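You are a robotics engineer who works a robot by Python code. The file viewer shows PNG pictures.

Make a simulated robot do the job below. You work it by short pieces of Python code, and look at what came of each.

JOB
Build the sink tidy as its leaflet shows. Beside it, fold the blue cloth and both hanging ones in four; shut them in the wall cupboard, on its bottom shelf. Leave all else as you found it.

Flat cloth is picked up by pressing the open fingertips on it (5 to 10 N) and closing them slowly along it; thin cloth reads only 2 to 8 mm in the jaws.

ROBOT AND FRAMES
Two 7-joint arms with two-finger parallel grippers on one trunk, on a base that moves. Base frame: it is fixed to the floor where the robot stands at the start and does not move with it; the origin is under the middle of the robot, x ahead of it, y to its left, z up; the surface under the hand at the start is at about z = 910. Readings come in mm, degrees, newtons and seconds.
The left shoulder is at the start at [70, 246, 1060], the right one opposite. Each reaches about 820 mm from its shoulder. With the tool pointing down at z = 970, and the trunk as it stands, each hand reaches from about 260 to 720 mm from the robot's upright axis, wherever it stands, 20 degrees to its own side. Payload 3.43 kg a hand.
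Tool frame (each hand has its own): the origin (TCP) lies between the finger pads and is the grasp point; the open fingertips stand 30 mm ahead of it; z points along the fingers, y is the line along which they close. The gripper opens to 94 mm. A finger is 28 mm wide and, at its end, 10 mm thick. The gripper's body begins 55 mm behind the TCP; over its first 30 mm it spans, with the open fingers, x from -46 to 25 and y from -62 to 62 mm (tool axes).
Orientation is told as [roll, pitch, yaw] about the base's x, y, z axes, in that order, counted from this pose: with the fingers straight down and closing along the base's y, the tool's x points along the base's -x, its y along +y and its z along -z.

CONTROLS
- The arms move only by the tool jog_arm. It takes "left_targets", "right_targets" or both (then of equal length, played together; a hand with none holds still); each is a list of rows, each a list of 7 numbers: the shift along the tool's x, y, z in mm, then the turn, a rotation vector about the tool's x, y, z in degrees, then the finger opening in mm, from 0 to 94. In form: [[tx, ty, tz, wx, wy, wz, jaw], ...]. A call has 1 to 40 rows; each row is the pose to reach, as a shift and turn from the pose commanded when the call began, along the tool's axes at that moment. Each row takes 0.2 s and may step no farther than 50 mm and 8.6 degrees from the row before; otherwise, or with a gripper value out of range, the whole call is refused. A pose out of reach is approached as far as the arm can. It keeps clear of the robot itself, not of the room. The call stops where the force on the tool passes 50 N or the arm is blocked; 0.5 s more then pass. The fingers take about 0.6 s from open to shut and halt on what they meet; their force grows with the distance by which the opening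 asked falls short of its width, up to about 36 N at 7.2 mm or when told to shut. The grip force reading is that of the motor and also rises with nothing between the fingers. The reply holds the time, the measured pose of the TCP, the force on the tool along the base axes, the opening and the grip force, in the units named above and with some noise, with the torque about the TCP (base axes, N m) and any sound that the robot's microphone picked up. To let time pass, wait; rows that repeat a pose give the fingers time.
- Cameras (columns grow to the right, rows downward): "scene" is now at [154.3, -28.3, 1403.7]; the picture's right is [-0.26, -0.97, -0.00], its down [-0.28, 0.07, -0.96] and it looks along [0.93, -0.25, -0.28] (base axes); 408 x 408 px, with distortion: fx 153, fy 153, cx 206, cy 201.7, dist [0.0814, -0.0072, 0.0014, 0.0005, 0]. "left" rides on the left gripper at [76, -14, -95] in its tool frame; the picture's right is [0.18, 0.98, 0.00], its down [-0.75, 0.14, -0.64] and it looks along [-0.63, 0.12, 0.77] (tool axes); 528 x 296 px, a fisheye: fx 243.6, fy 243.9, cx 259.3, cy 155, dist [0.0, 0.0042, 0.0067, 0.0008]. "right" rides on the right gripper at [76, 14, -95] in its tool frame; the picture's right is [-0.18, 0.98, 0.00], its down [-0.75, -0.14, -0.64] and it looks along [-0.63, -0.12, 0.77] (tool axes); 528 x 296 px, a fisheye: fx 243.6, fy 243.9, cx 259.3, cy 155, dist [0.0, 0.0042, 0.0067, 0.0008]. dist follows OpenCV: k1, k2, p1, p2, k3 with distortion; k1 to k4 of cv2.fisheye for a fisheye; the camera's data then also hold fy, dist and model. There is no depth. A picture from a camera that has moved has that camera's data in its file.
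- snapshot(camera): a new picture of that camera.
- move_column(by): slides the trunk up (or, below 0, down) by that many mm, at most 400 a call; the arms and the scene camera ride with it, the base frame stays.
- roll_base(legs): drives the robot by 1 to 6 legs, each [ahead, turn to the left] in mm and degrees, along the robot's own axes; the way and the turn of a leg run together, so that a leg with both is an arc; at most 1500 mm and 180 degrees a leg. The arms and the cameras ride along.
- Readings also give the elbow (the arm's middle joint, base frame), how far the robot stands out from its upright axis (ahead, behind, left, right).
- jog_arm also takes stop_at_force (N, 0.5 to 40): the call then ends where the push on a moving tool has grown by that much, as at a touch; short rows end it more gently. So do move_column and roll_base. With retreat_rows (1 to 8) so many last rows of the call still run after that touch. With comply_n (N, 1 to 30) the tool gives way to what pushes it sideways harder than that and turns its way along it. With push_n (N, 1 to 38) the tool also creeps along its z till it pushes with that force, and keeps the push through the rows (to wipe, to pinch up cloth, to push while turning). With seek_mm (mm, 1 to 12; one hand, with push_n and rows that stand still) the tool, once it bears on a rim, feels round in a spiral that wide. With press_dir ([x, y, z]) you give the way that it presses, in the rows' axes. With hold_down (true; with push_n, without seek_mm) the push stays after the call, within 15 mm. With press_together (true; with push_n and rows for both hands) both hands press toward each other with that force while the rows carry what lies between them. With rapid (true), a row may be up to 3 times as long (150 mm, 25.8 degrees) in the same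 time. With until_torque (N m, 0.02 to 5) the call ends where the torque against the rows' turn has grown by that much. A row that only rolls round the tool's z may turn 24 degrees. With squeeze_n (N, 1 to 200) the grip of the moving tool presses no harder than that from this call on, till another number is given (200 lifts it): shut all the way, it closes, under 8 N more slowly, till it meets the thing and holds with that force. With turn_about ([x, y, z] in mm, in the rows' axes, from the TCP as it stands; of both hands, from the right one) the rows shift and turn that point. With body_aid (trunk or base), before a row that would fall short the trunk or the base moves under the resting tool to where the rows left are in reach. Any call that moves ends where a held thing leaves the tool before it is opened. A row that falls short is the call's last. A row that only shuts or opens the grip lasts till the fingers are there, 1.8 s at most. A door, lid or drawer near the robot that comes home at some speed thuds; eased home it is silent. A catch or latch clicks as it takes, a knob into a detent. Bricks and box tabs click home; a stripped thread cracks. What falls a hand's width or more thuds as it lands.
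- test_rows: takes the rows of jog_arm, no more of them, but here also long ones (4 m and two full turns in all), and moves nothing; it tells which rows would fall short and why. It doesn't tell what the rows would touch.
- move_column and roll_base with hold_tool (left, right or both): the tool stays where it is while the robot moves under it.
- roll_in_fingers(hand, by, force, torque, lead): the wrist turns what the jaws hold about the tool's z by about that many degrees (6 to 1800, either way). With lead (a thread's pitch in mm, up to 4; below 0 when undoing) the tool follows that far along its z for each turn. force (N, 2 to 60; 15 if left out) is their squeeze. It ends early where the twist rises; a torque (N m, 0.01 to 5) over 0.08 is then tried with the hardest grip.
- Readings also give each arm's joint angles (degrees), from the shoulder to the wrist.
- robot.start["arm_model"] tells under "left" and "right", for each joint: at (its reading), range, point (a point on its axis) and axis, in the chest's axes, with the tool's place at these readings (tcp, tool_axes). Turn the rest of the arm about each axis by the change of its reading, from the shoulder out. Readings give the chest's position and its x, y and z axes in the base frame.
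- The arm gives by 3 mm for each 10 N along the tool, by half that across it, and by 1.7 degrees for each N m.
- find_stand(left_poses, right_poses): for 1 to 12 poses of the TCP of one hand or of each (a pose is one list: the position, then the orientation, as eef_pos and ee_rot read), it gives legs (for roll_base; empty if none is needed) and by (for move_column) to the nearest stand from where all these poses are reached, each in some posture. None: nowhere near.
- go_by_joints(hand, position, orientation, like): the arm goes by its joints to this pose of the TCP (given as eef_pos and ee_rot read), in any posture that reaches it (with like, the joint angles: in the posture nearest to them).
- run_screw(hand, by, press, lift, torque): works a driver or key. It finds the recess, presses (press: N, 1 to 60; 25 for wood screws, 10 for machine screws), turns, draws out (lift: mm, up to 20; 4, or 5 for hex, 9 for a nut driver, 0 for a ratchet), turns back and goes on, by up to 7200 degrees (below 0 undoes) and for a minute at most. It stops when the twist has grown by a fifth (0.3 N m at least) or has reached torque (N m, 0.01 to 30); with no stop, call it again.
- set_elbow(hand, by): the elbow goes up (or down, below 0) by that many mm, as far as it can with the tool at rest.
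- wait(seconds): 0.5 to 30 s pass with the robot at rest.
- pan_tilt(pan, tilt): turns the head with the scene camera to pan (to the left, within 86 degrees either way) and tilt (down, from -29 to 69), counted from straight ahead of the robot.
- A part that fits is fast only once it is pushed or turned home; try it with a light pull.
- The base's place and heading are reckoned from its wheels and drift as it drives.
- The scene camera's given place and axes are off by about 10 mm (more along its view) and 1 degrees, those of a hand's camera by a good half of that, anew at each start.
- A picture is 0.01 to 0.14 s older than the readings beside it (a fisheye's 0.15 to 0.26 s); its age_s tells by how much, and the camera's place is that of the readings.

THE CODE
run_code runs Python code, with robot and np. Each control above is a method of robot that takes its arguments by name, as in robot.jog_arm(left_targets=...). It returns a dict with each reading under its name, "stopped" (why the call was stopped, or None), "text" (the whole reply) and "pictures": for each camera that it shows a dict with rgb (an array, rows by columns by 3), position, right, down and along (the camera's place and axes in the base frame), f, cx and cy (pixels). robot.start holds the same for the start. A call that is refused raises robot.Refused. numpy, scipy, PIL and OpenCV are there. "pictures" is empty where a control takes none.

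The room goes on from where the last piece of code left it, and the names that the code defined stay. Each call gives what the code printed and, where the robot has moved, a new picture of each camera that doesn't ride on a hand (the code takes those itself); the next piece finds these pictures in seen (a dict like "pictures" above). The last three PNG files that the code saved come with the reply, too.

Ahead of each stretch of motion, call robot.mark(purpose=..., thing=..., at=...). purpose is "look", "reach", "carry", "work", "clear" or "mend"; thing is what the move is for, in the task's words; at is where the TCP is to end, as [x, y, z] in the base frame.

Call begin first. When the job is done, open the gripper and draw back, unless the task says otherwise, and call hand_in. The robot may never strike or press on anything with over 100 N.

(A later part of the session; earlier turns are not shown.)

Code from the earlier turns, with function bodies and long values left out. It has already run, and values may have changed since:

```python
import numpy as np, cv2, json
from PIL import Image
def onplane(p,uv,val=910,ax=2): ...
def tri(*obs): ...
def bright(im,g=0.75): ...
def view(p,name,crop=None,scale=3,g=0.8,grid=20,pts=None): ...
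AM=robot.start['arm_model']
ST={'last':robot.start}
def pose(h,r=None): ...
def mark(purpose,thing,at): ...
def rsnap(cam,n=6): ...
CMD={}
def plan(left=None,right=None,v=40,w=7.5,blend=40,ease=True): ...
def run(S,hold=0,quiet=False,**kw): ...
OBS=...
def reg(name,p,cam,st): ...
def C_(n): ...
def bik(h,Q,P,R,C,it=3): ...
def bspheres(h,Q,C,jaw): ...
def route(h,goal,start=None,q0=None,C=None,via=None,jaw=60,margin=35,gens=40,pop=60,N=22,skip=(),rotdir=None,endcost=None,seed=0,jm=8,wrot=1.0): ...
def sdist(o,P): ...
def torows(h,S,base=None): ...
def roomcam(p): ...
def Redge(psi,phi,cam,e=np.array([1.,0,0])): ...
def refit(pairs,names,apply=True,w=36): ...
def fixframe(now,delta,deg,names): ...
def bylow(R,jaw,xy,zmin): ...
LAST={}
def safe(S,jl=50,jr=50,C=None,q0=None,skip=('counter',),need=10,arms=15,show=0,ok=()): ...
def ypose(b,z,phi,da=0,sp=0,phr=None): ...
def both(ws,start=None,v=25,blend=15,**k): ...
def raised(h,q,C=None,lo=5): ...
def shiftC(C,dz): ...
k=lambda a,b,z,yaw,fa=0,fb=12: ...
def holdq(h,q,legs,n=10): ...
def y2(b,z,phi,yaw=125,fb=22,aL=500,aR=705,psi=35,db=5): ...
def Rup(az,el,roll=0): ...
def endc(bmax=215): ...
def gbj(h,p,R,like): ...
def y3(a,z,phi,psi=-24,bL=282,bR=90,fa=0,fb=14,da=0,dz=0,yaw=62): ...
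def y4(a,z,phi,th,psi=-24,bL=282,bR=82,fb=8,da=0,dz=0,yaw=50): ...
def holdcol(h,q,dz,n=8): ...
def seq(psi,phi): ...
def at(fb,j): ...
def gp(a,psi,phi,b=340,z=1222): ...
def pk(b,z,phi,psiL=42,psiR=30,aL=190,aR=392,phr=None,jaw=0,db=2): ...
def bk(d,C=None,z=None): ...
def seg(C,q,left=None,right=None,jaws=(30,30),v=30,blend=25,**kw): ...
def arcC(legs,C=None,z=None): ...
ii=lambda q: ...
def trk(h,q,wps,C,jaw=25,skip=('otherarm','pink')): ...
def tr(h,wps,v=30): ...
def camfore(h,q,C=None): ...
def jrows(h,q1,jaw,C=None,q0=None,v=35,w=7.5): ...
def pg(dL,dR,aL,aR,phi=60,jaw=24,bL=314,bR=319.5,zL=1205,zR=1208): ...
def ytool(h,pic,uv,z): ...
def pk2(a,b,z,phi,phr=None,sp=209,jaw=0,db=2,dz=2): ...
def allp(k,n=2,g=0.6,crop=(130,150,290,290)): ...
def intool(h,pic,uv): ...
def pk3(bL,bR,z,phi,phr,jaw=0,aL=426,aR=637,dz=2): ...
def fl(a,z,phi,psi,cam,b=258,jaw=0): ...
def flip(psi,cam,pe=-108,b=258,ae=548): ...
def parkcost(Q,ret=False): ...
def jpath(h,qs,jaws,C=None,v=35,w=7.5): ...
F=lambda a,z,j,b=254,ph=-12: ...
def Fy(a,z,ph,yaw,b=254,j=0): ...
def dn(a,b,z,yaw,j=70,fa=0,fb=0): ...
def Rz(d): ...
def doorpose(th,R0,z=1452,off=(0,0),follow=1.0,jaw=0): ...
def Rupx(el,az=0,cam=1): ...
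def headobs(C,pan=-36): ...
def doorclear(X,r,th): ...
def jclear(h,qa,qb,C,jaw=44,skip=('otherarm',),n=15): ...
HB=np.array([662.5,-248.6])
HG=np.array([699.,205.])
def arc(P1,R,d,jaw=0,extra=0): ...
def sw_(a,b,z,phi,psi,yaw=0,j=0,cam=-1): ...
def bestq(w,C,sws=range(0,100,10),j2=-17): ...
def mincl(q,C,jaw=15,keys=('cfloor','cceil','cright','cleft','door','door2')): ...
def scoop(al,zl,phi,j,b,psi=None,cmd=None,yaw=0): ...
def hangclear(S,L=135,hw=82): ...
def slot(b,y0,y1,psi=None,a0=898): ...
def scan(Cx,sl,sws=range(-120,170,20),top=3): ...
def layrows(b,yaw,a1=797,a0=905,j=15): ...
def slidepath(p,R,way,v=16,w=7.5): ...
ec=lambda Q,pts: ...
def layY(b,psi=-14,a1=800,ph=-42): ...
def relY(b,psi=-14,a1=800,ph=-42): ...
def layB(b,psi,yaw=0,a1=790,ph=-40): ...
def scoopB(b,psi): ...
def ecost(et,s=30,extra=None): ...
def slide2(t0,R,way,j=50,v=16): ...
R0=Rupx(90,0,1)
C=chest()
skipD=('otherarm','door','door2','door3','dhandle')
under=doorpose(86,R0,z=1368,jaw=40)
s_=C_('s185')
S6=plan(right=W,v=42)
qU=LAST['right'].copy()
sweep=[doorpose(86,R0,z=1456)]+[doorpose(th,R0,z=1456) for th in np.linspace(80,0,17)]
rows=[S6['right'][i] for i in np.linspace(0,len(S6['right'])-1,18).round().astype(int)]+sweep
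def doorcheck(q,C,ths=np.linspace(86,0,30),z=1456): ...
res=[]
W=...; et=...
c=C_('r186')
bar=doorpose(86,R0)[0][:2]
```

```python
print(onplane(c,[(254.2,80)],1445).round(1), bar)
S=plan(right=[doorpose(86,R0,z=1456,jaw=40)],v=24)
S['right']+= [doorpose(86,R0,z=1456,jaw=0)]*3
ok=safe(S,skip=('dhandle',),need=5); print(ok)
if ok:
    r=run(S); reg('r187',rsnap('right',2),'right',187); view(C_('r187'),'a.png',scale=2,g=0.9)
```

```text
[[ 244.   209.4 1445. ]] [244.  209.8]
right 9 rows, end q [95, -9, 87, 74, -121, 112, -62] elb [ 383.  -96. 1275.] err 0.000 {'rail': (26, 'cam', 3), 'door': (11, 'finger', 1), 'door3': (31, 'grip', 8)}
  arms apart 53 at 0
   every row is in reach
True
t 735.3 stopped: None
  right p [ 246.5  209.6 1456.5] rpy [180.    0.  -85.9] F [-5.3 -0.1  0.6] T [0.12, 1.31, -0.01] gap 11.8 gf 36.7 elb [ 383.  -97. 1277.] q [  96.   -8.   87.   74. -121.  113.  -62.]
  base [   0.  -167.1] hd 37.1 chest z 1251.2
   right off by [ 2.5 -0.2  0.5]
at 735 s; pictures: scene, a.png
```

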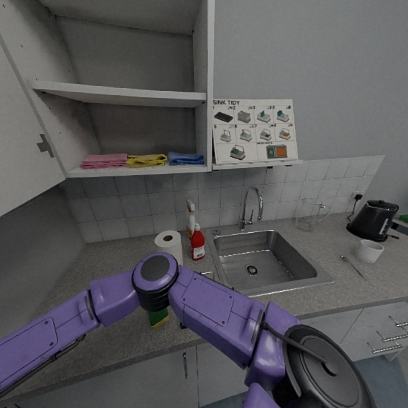

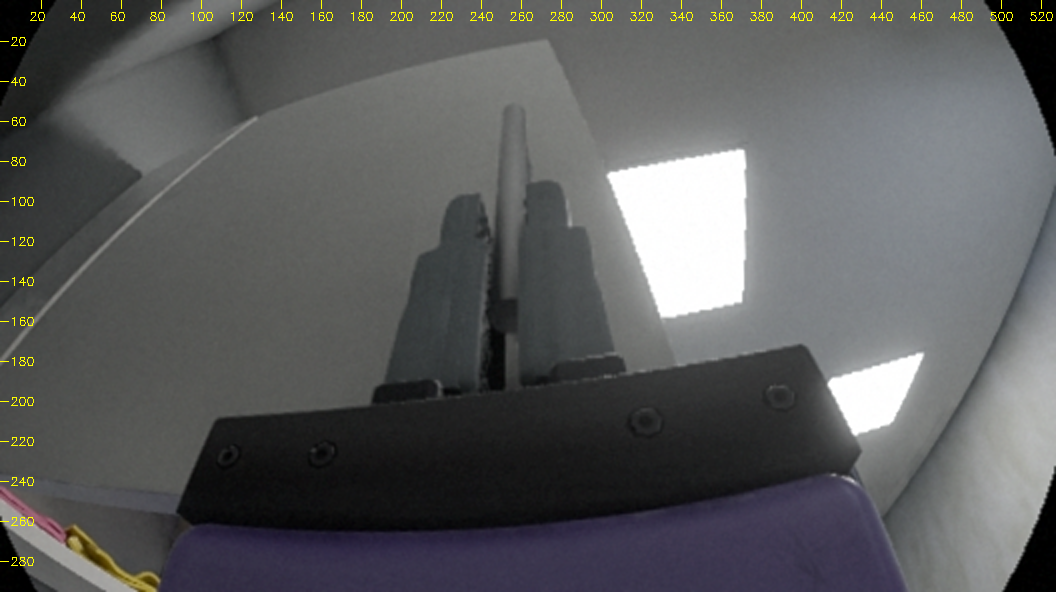

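```python
P1,R1=pose('right'); CMD['right']=None
n=34; u=np.linspace(0,1,n+1)[1:]
vel=np.minimum(1,np.minimum((np.arange(n)+1)/4,(n-np.arange(n))/7)); ds=np.cumsum(vel)/vel.sum()*82.5
print(np.diff(ds).max())
rows=[arc(P1,R1,-d) for d in ds]
ok=safe({'right':rows},skip=('door','door2','door3','dhandle'),need=10); print(ok,rows[-1][0])
if ok:
    mark('work','wall cupboard door',np.r_[HB,1456]); r=run({'right':rows},comply_n=6); print(r['text'][-500:])
    reg('r188',rsnap('right',2),'right',188); view(C_('r188'),'a.png',scale=2,g=0.9)
```

```text
2.7966101694915295
right 34 rows, end q [115, 81, 66, 102, -122, 110, 84] elb [ 428. -507. 1269.] err 0.000 {'rail': (32, 'cam', 0), 'cfloor': (42, 'grip', 33)}
  arms apart 103 at 0
   every row is in reach
True [ 635.4 -243.  1456.5]
t 742.7 stopped: None
  right p [ 634.2 -245.5 1456.4] rpy [-179.9   -0.5   -3.5] F [-5.9 -5.6  0. ] T [-0.84, 0.85, 0.02] gap 11.8 gf 36.2 elb [ 426. -507. 1270.] q [ 116.   82.   64.  102. -123.  111.   84.]
  base [   0.  -167.1] hd 37.1 chest z 1251.2
   right off by [-1.2 -2.5 -0.1]
_finger_gap: 11.8
right_finger_force: 36.2
right_joint angles: [116.1, 81.5, 64.0, 102.0, -123.0, 111.1, 83.7]
right_elbow: [324.0, -577.0, 1270.0]
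right joints allow a turn about the tool's z of: [90.0, -250.0]
trunk travel left (down, up): [-831.0, 9.0]
robot x, y, heading: [-31.3, -163.0, 26.3]
stands out: [520.0, 270.0, 310.0, 590.0]
chest position: [-33.0, -165.5, 1251.2]
chest axes: [[0.8964, 0.4432, -0.0002], [-0.4432, 0.8964, 0.0011], [0.0006, -0.0009, 1.0]]
head pan, tilt: [-47.9, 26.1]
at 743 s; pictures: scene, a.png
```

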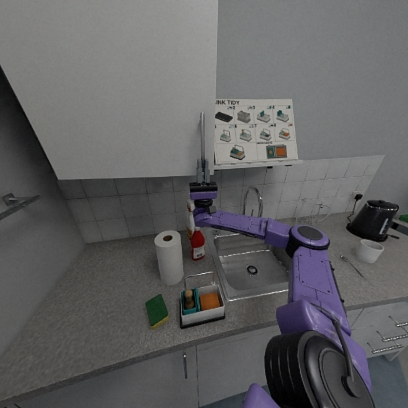

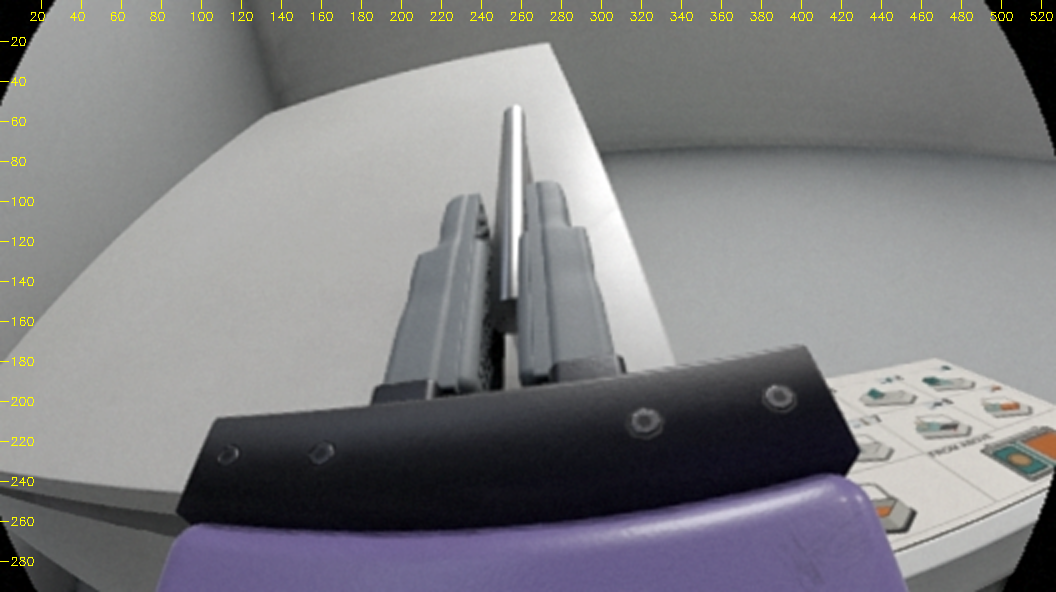

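```python
P1,R1=pose('right'); CMD['right']=None
ds=np.cumsum([0.55]*4+[0.4]*2+[0.25]*7); print(ds[-1])
rows=[arc(P1,R1,-d) for d in ds]
r=run({'right':rows},stop_at_force=7); print([l for l in r['text'].split('\n') if 'sound' in l.lower() or 'click' in l.lower() or 'thud' in l.lower() or 'stopped' in l.lower()])
reg('r189',rsnap('right',2),'right',189); view(C_('r189'),'a.png',scale=2,g=0.9)
```

```text
4.75
t 745.5 stopped: stopped in row 12 (right hand): the force on the tool changed by as much as was asked; the commanded pose now lies on the row's line, as far along as the tool got
  right p [ 662.4 -248.8 1456.3] rpy [180.   -0.6   0.1] F [-7.1 -4.7  1.5] T [-0.92, 1.09, 0.03] gap 11.8 gf 36.0 elb [ 436. -494. 1277.] q [ 116.   78.   63.   94. -123.  113.   91.]
  >> heard: click
  >> stopped in row 12 (right hand): the force on the tool changed by as much as was asked; the commanded pose now lies on the row's line, as far along as the tool got
  base [   0.  -167.1] hd 37.1 chest z 1251.3
   right off by [-9.3  0.5 -0.1]
['heard: click', "stopped in row 12 (right hand): the force on the tool changed by as much as was asked; the commanded pose now lies on the row's line, as far along as the tool got"]
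at 745 s; pictures: scene, a.png
```

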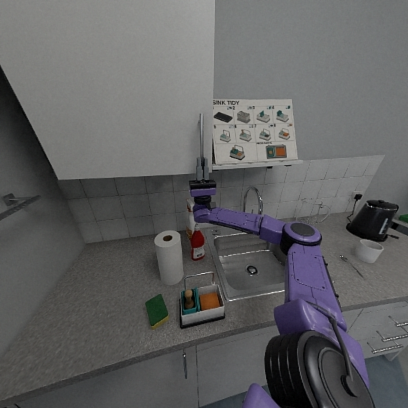

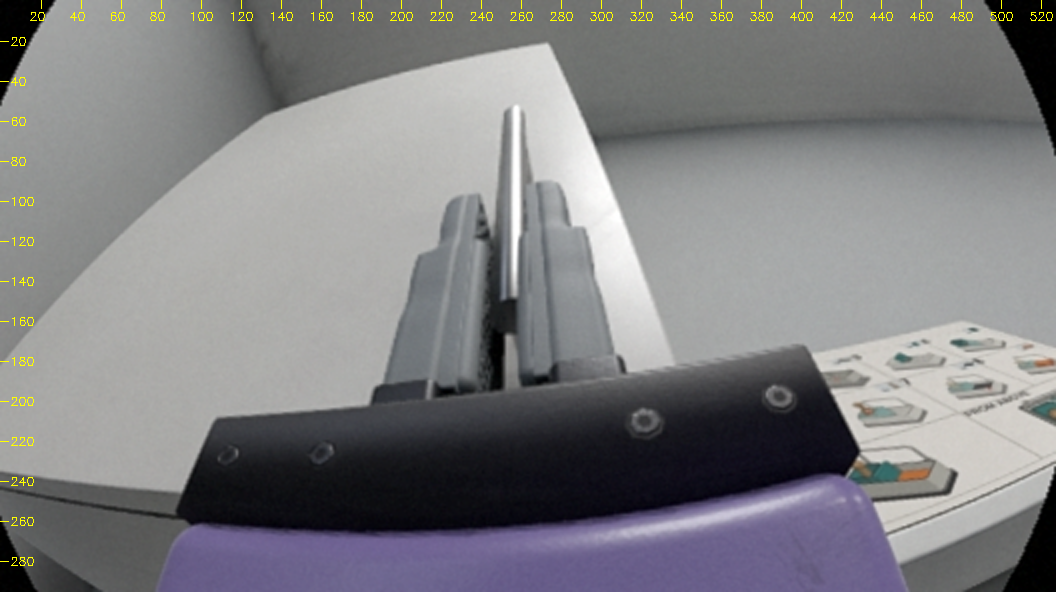

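```python
for k in ('door','door2','door3','dhandle'): OBS.pop(k,None)
OBS['doorS']=('box',[700,-297,1419],[722,205,2200])
P1,R1=pose('right'); CMD['right']=None
W=[(P1+[-40,0,-6],R1,70),(np.array([540,-262,1405.]),R1,80)]
S=plan(right=W,v=30); S['right']=[(P1,R1,36),(P1+[-2,0,0],R1,60)]+[(p,R,max(j,66)) for p,R,j in S['right']]
ok=safe(S,skip=(),need=8,jr=80,show=3); print(ok)
if ok:
    mark('clear','wall cupboard door',W[-1][0]); r=run(S)
    reg('s190',rsnap('scene',8),'scene',190); reg('r190',rsnap('right',3),'right',190)
    view(C_('s190'),'a.png',crop=(130,210,270,340),scale=7,g=0.8); view(C_('r190'),'b.png',scale=2,g=0.9); view(C_('s190'),'c.png',crop=(0,0,408,408),scale=3,g=0.8)
```

```text
2 [ 652. -249. 1455.] [116, 79, 63, 97, -123, 113, 89] elb [ 432. -501. 1274.]
    5 [ 584. -255. 1429.] [115, 89, 63, 114, -128, 113, 81] elb [ 402. -536. 1251.]
    8 [ 540. -262. 1405.] [114, 96, 61, 124, -133, 114, 76] elb [ 379. -555. 1236.]
right 9 rows, end q [114, 96, 61, 124, -133, 114, 76] elb [ 379. -555. 1236.] err 0.000 {'cfloor': (23, 'grip', 0), 'cright': (24, 'grip', 0), 'doorS': (16, 'grip', 0)}
  arms apart 466 at 0
   every row is in reach
True
t 748.9 stopped: None
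  right p [ 540.  -261.6 1406.3] rpy [179.7  -0.4   0.9] F [-6.3 -0.4  0.5] T [-0.0, 0.75, 0.1] gap 79.0 gf 0.1 elb [ 378. -555. 1235.] q [ 115.   96.   60.  124. -133.  113.   78.]
  base [   0.  -167.1] hd 37.1 chest z 1251.2
at 749 s; pictures: scene, a.png, b.png, c.png
```

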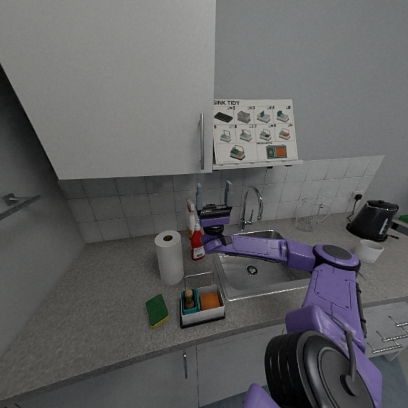

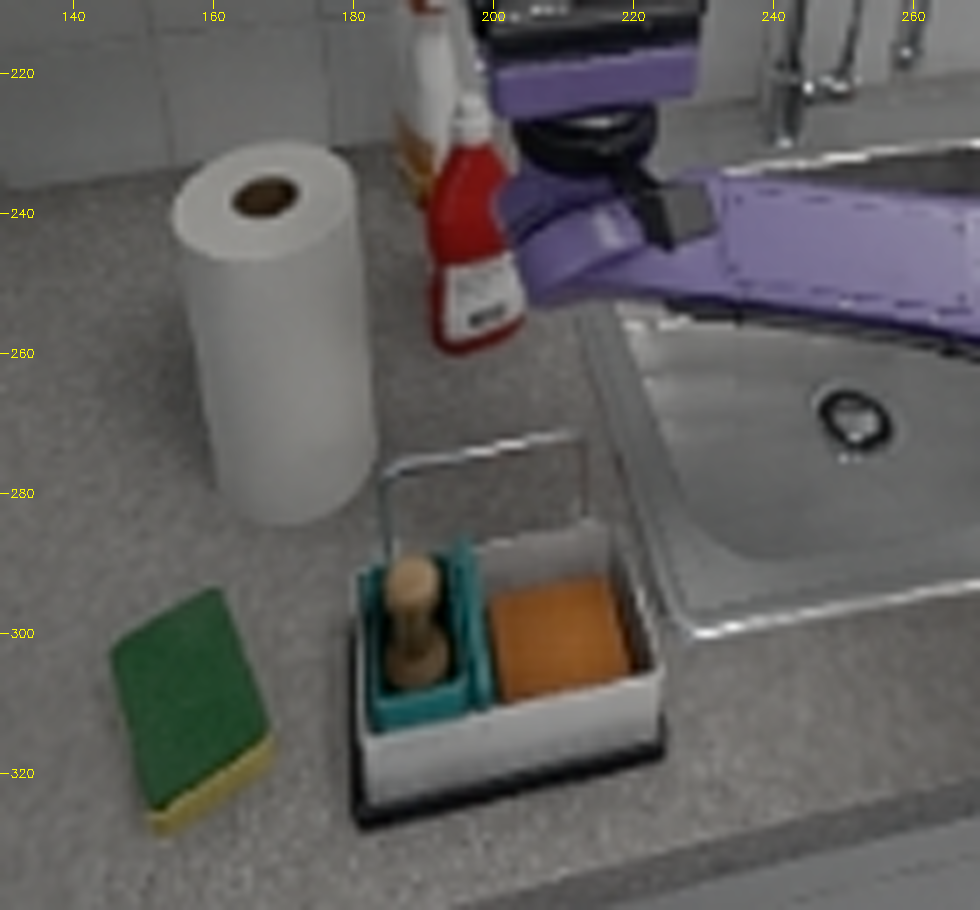

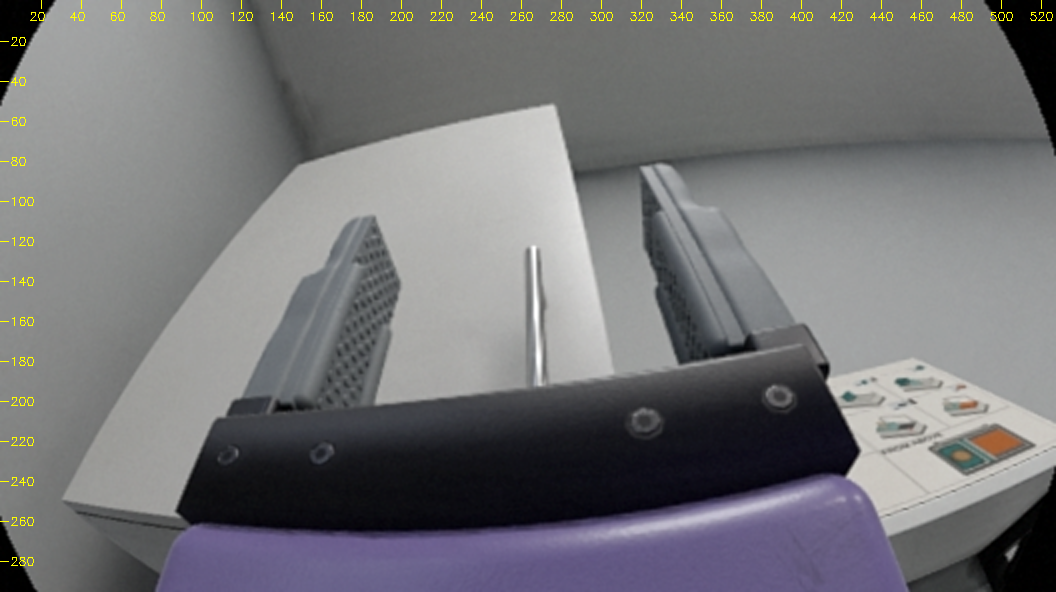

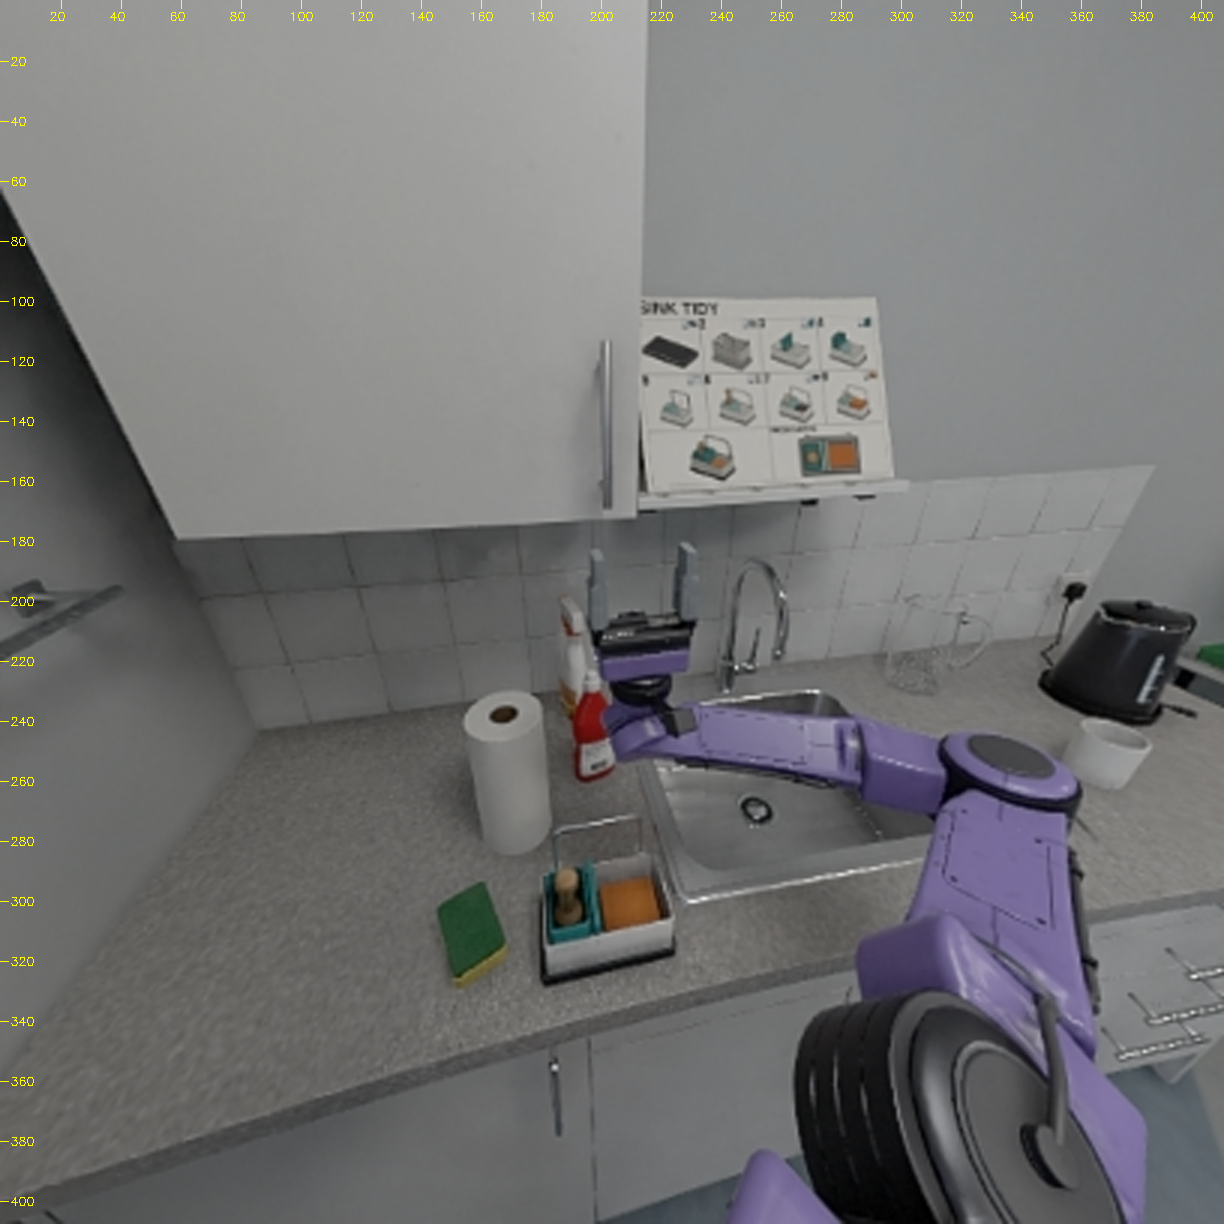

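```python
s_=C_('s190'); print('handle end',onplane(s_,[(202.3,169.3)],662.5,0).round())
p0=robot.start['pictures']['scene']
Image.fromarray(cv2.resize(bright(p0['rgb'],0.8),None,fx=3,fy=3,interpolation=cv2.INTER_CUBIC)).save('a.png')
print('roll',onplane(s_,[(167.5,237.8)],1142).round(),'sponge',onplane(s_,[(145.5,303),(160.5,294),(168,315),(151.5,325.5)],940).round().tolist())
print(ST['last']['left_finger_gap'],ST['last']['right_finger_gap'])
```

```text
handle end [[ 662. -252. 1446.]]
roll [[ 693.  -92. 1142.]] sponge [[563.0, 12.0, 940.0], [586.0, -44.0, 940.0], [500.0, -79.0, 940.0], [480.0, -23.0, 940.0]]
30.0 79.0
at 749 s; pictures: a.png
```

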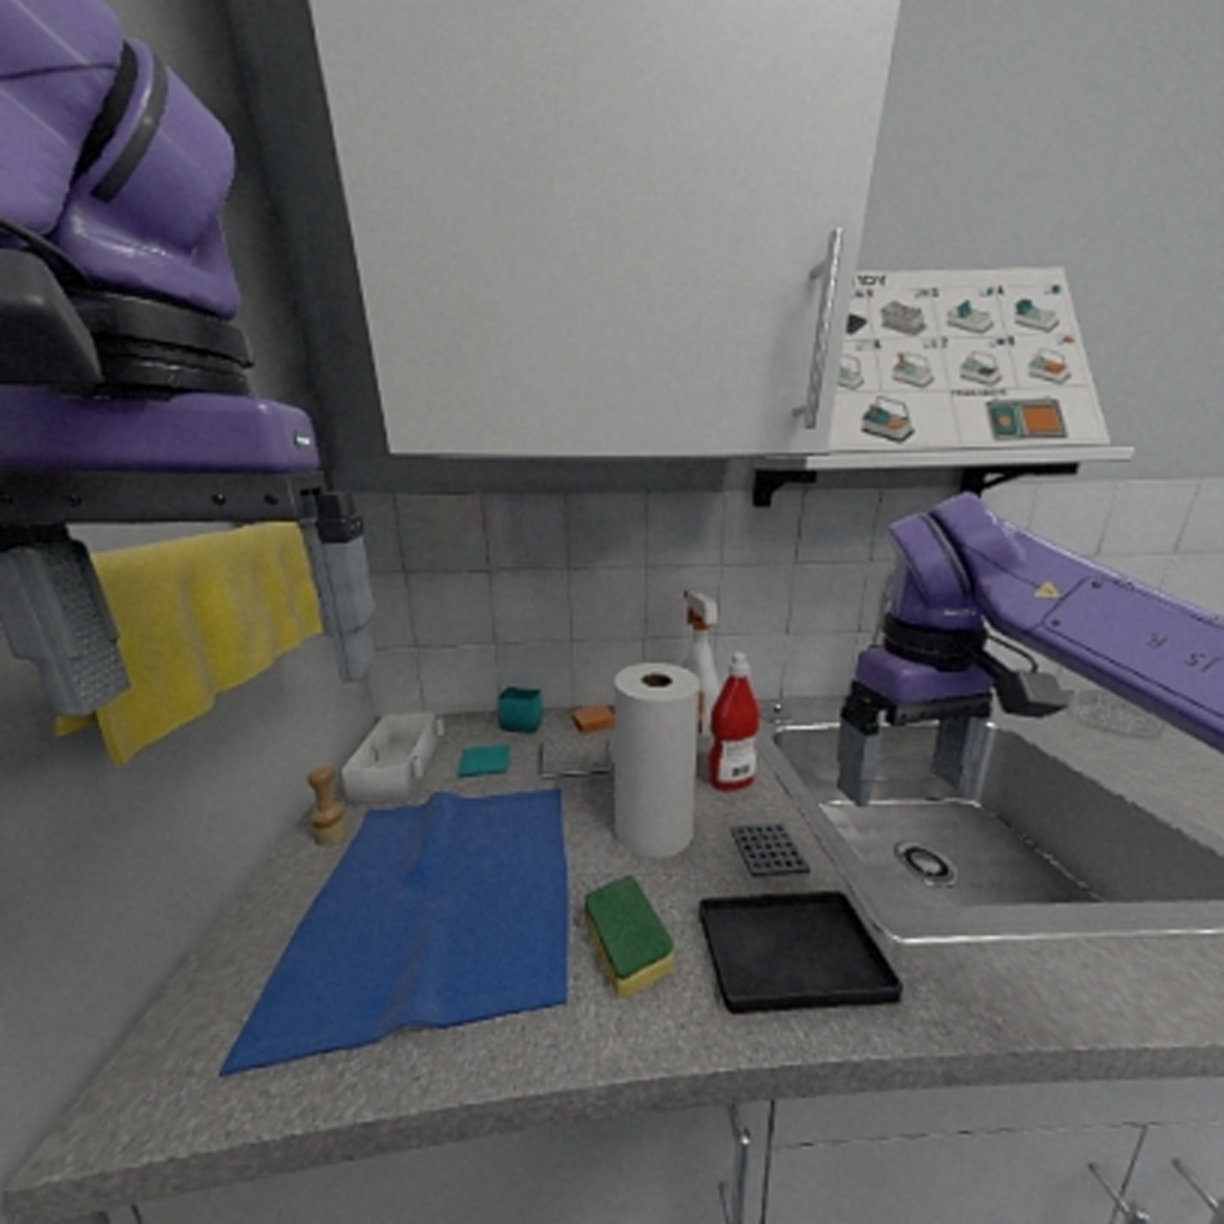

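Request:
hand_in()

```text
Handed in.
```

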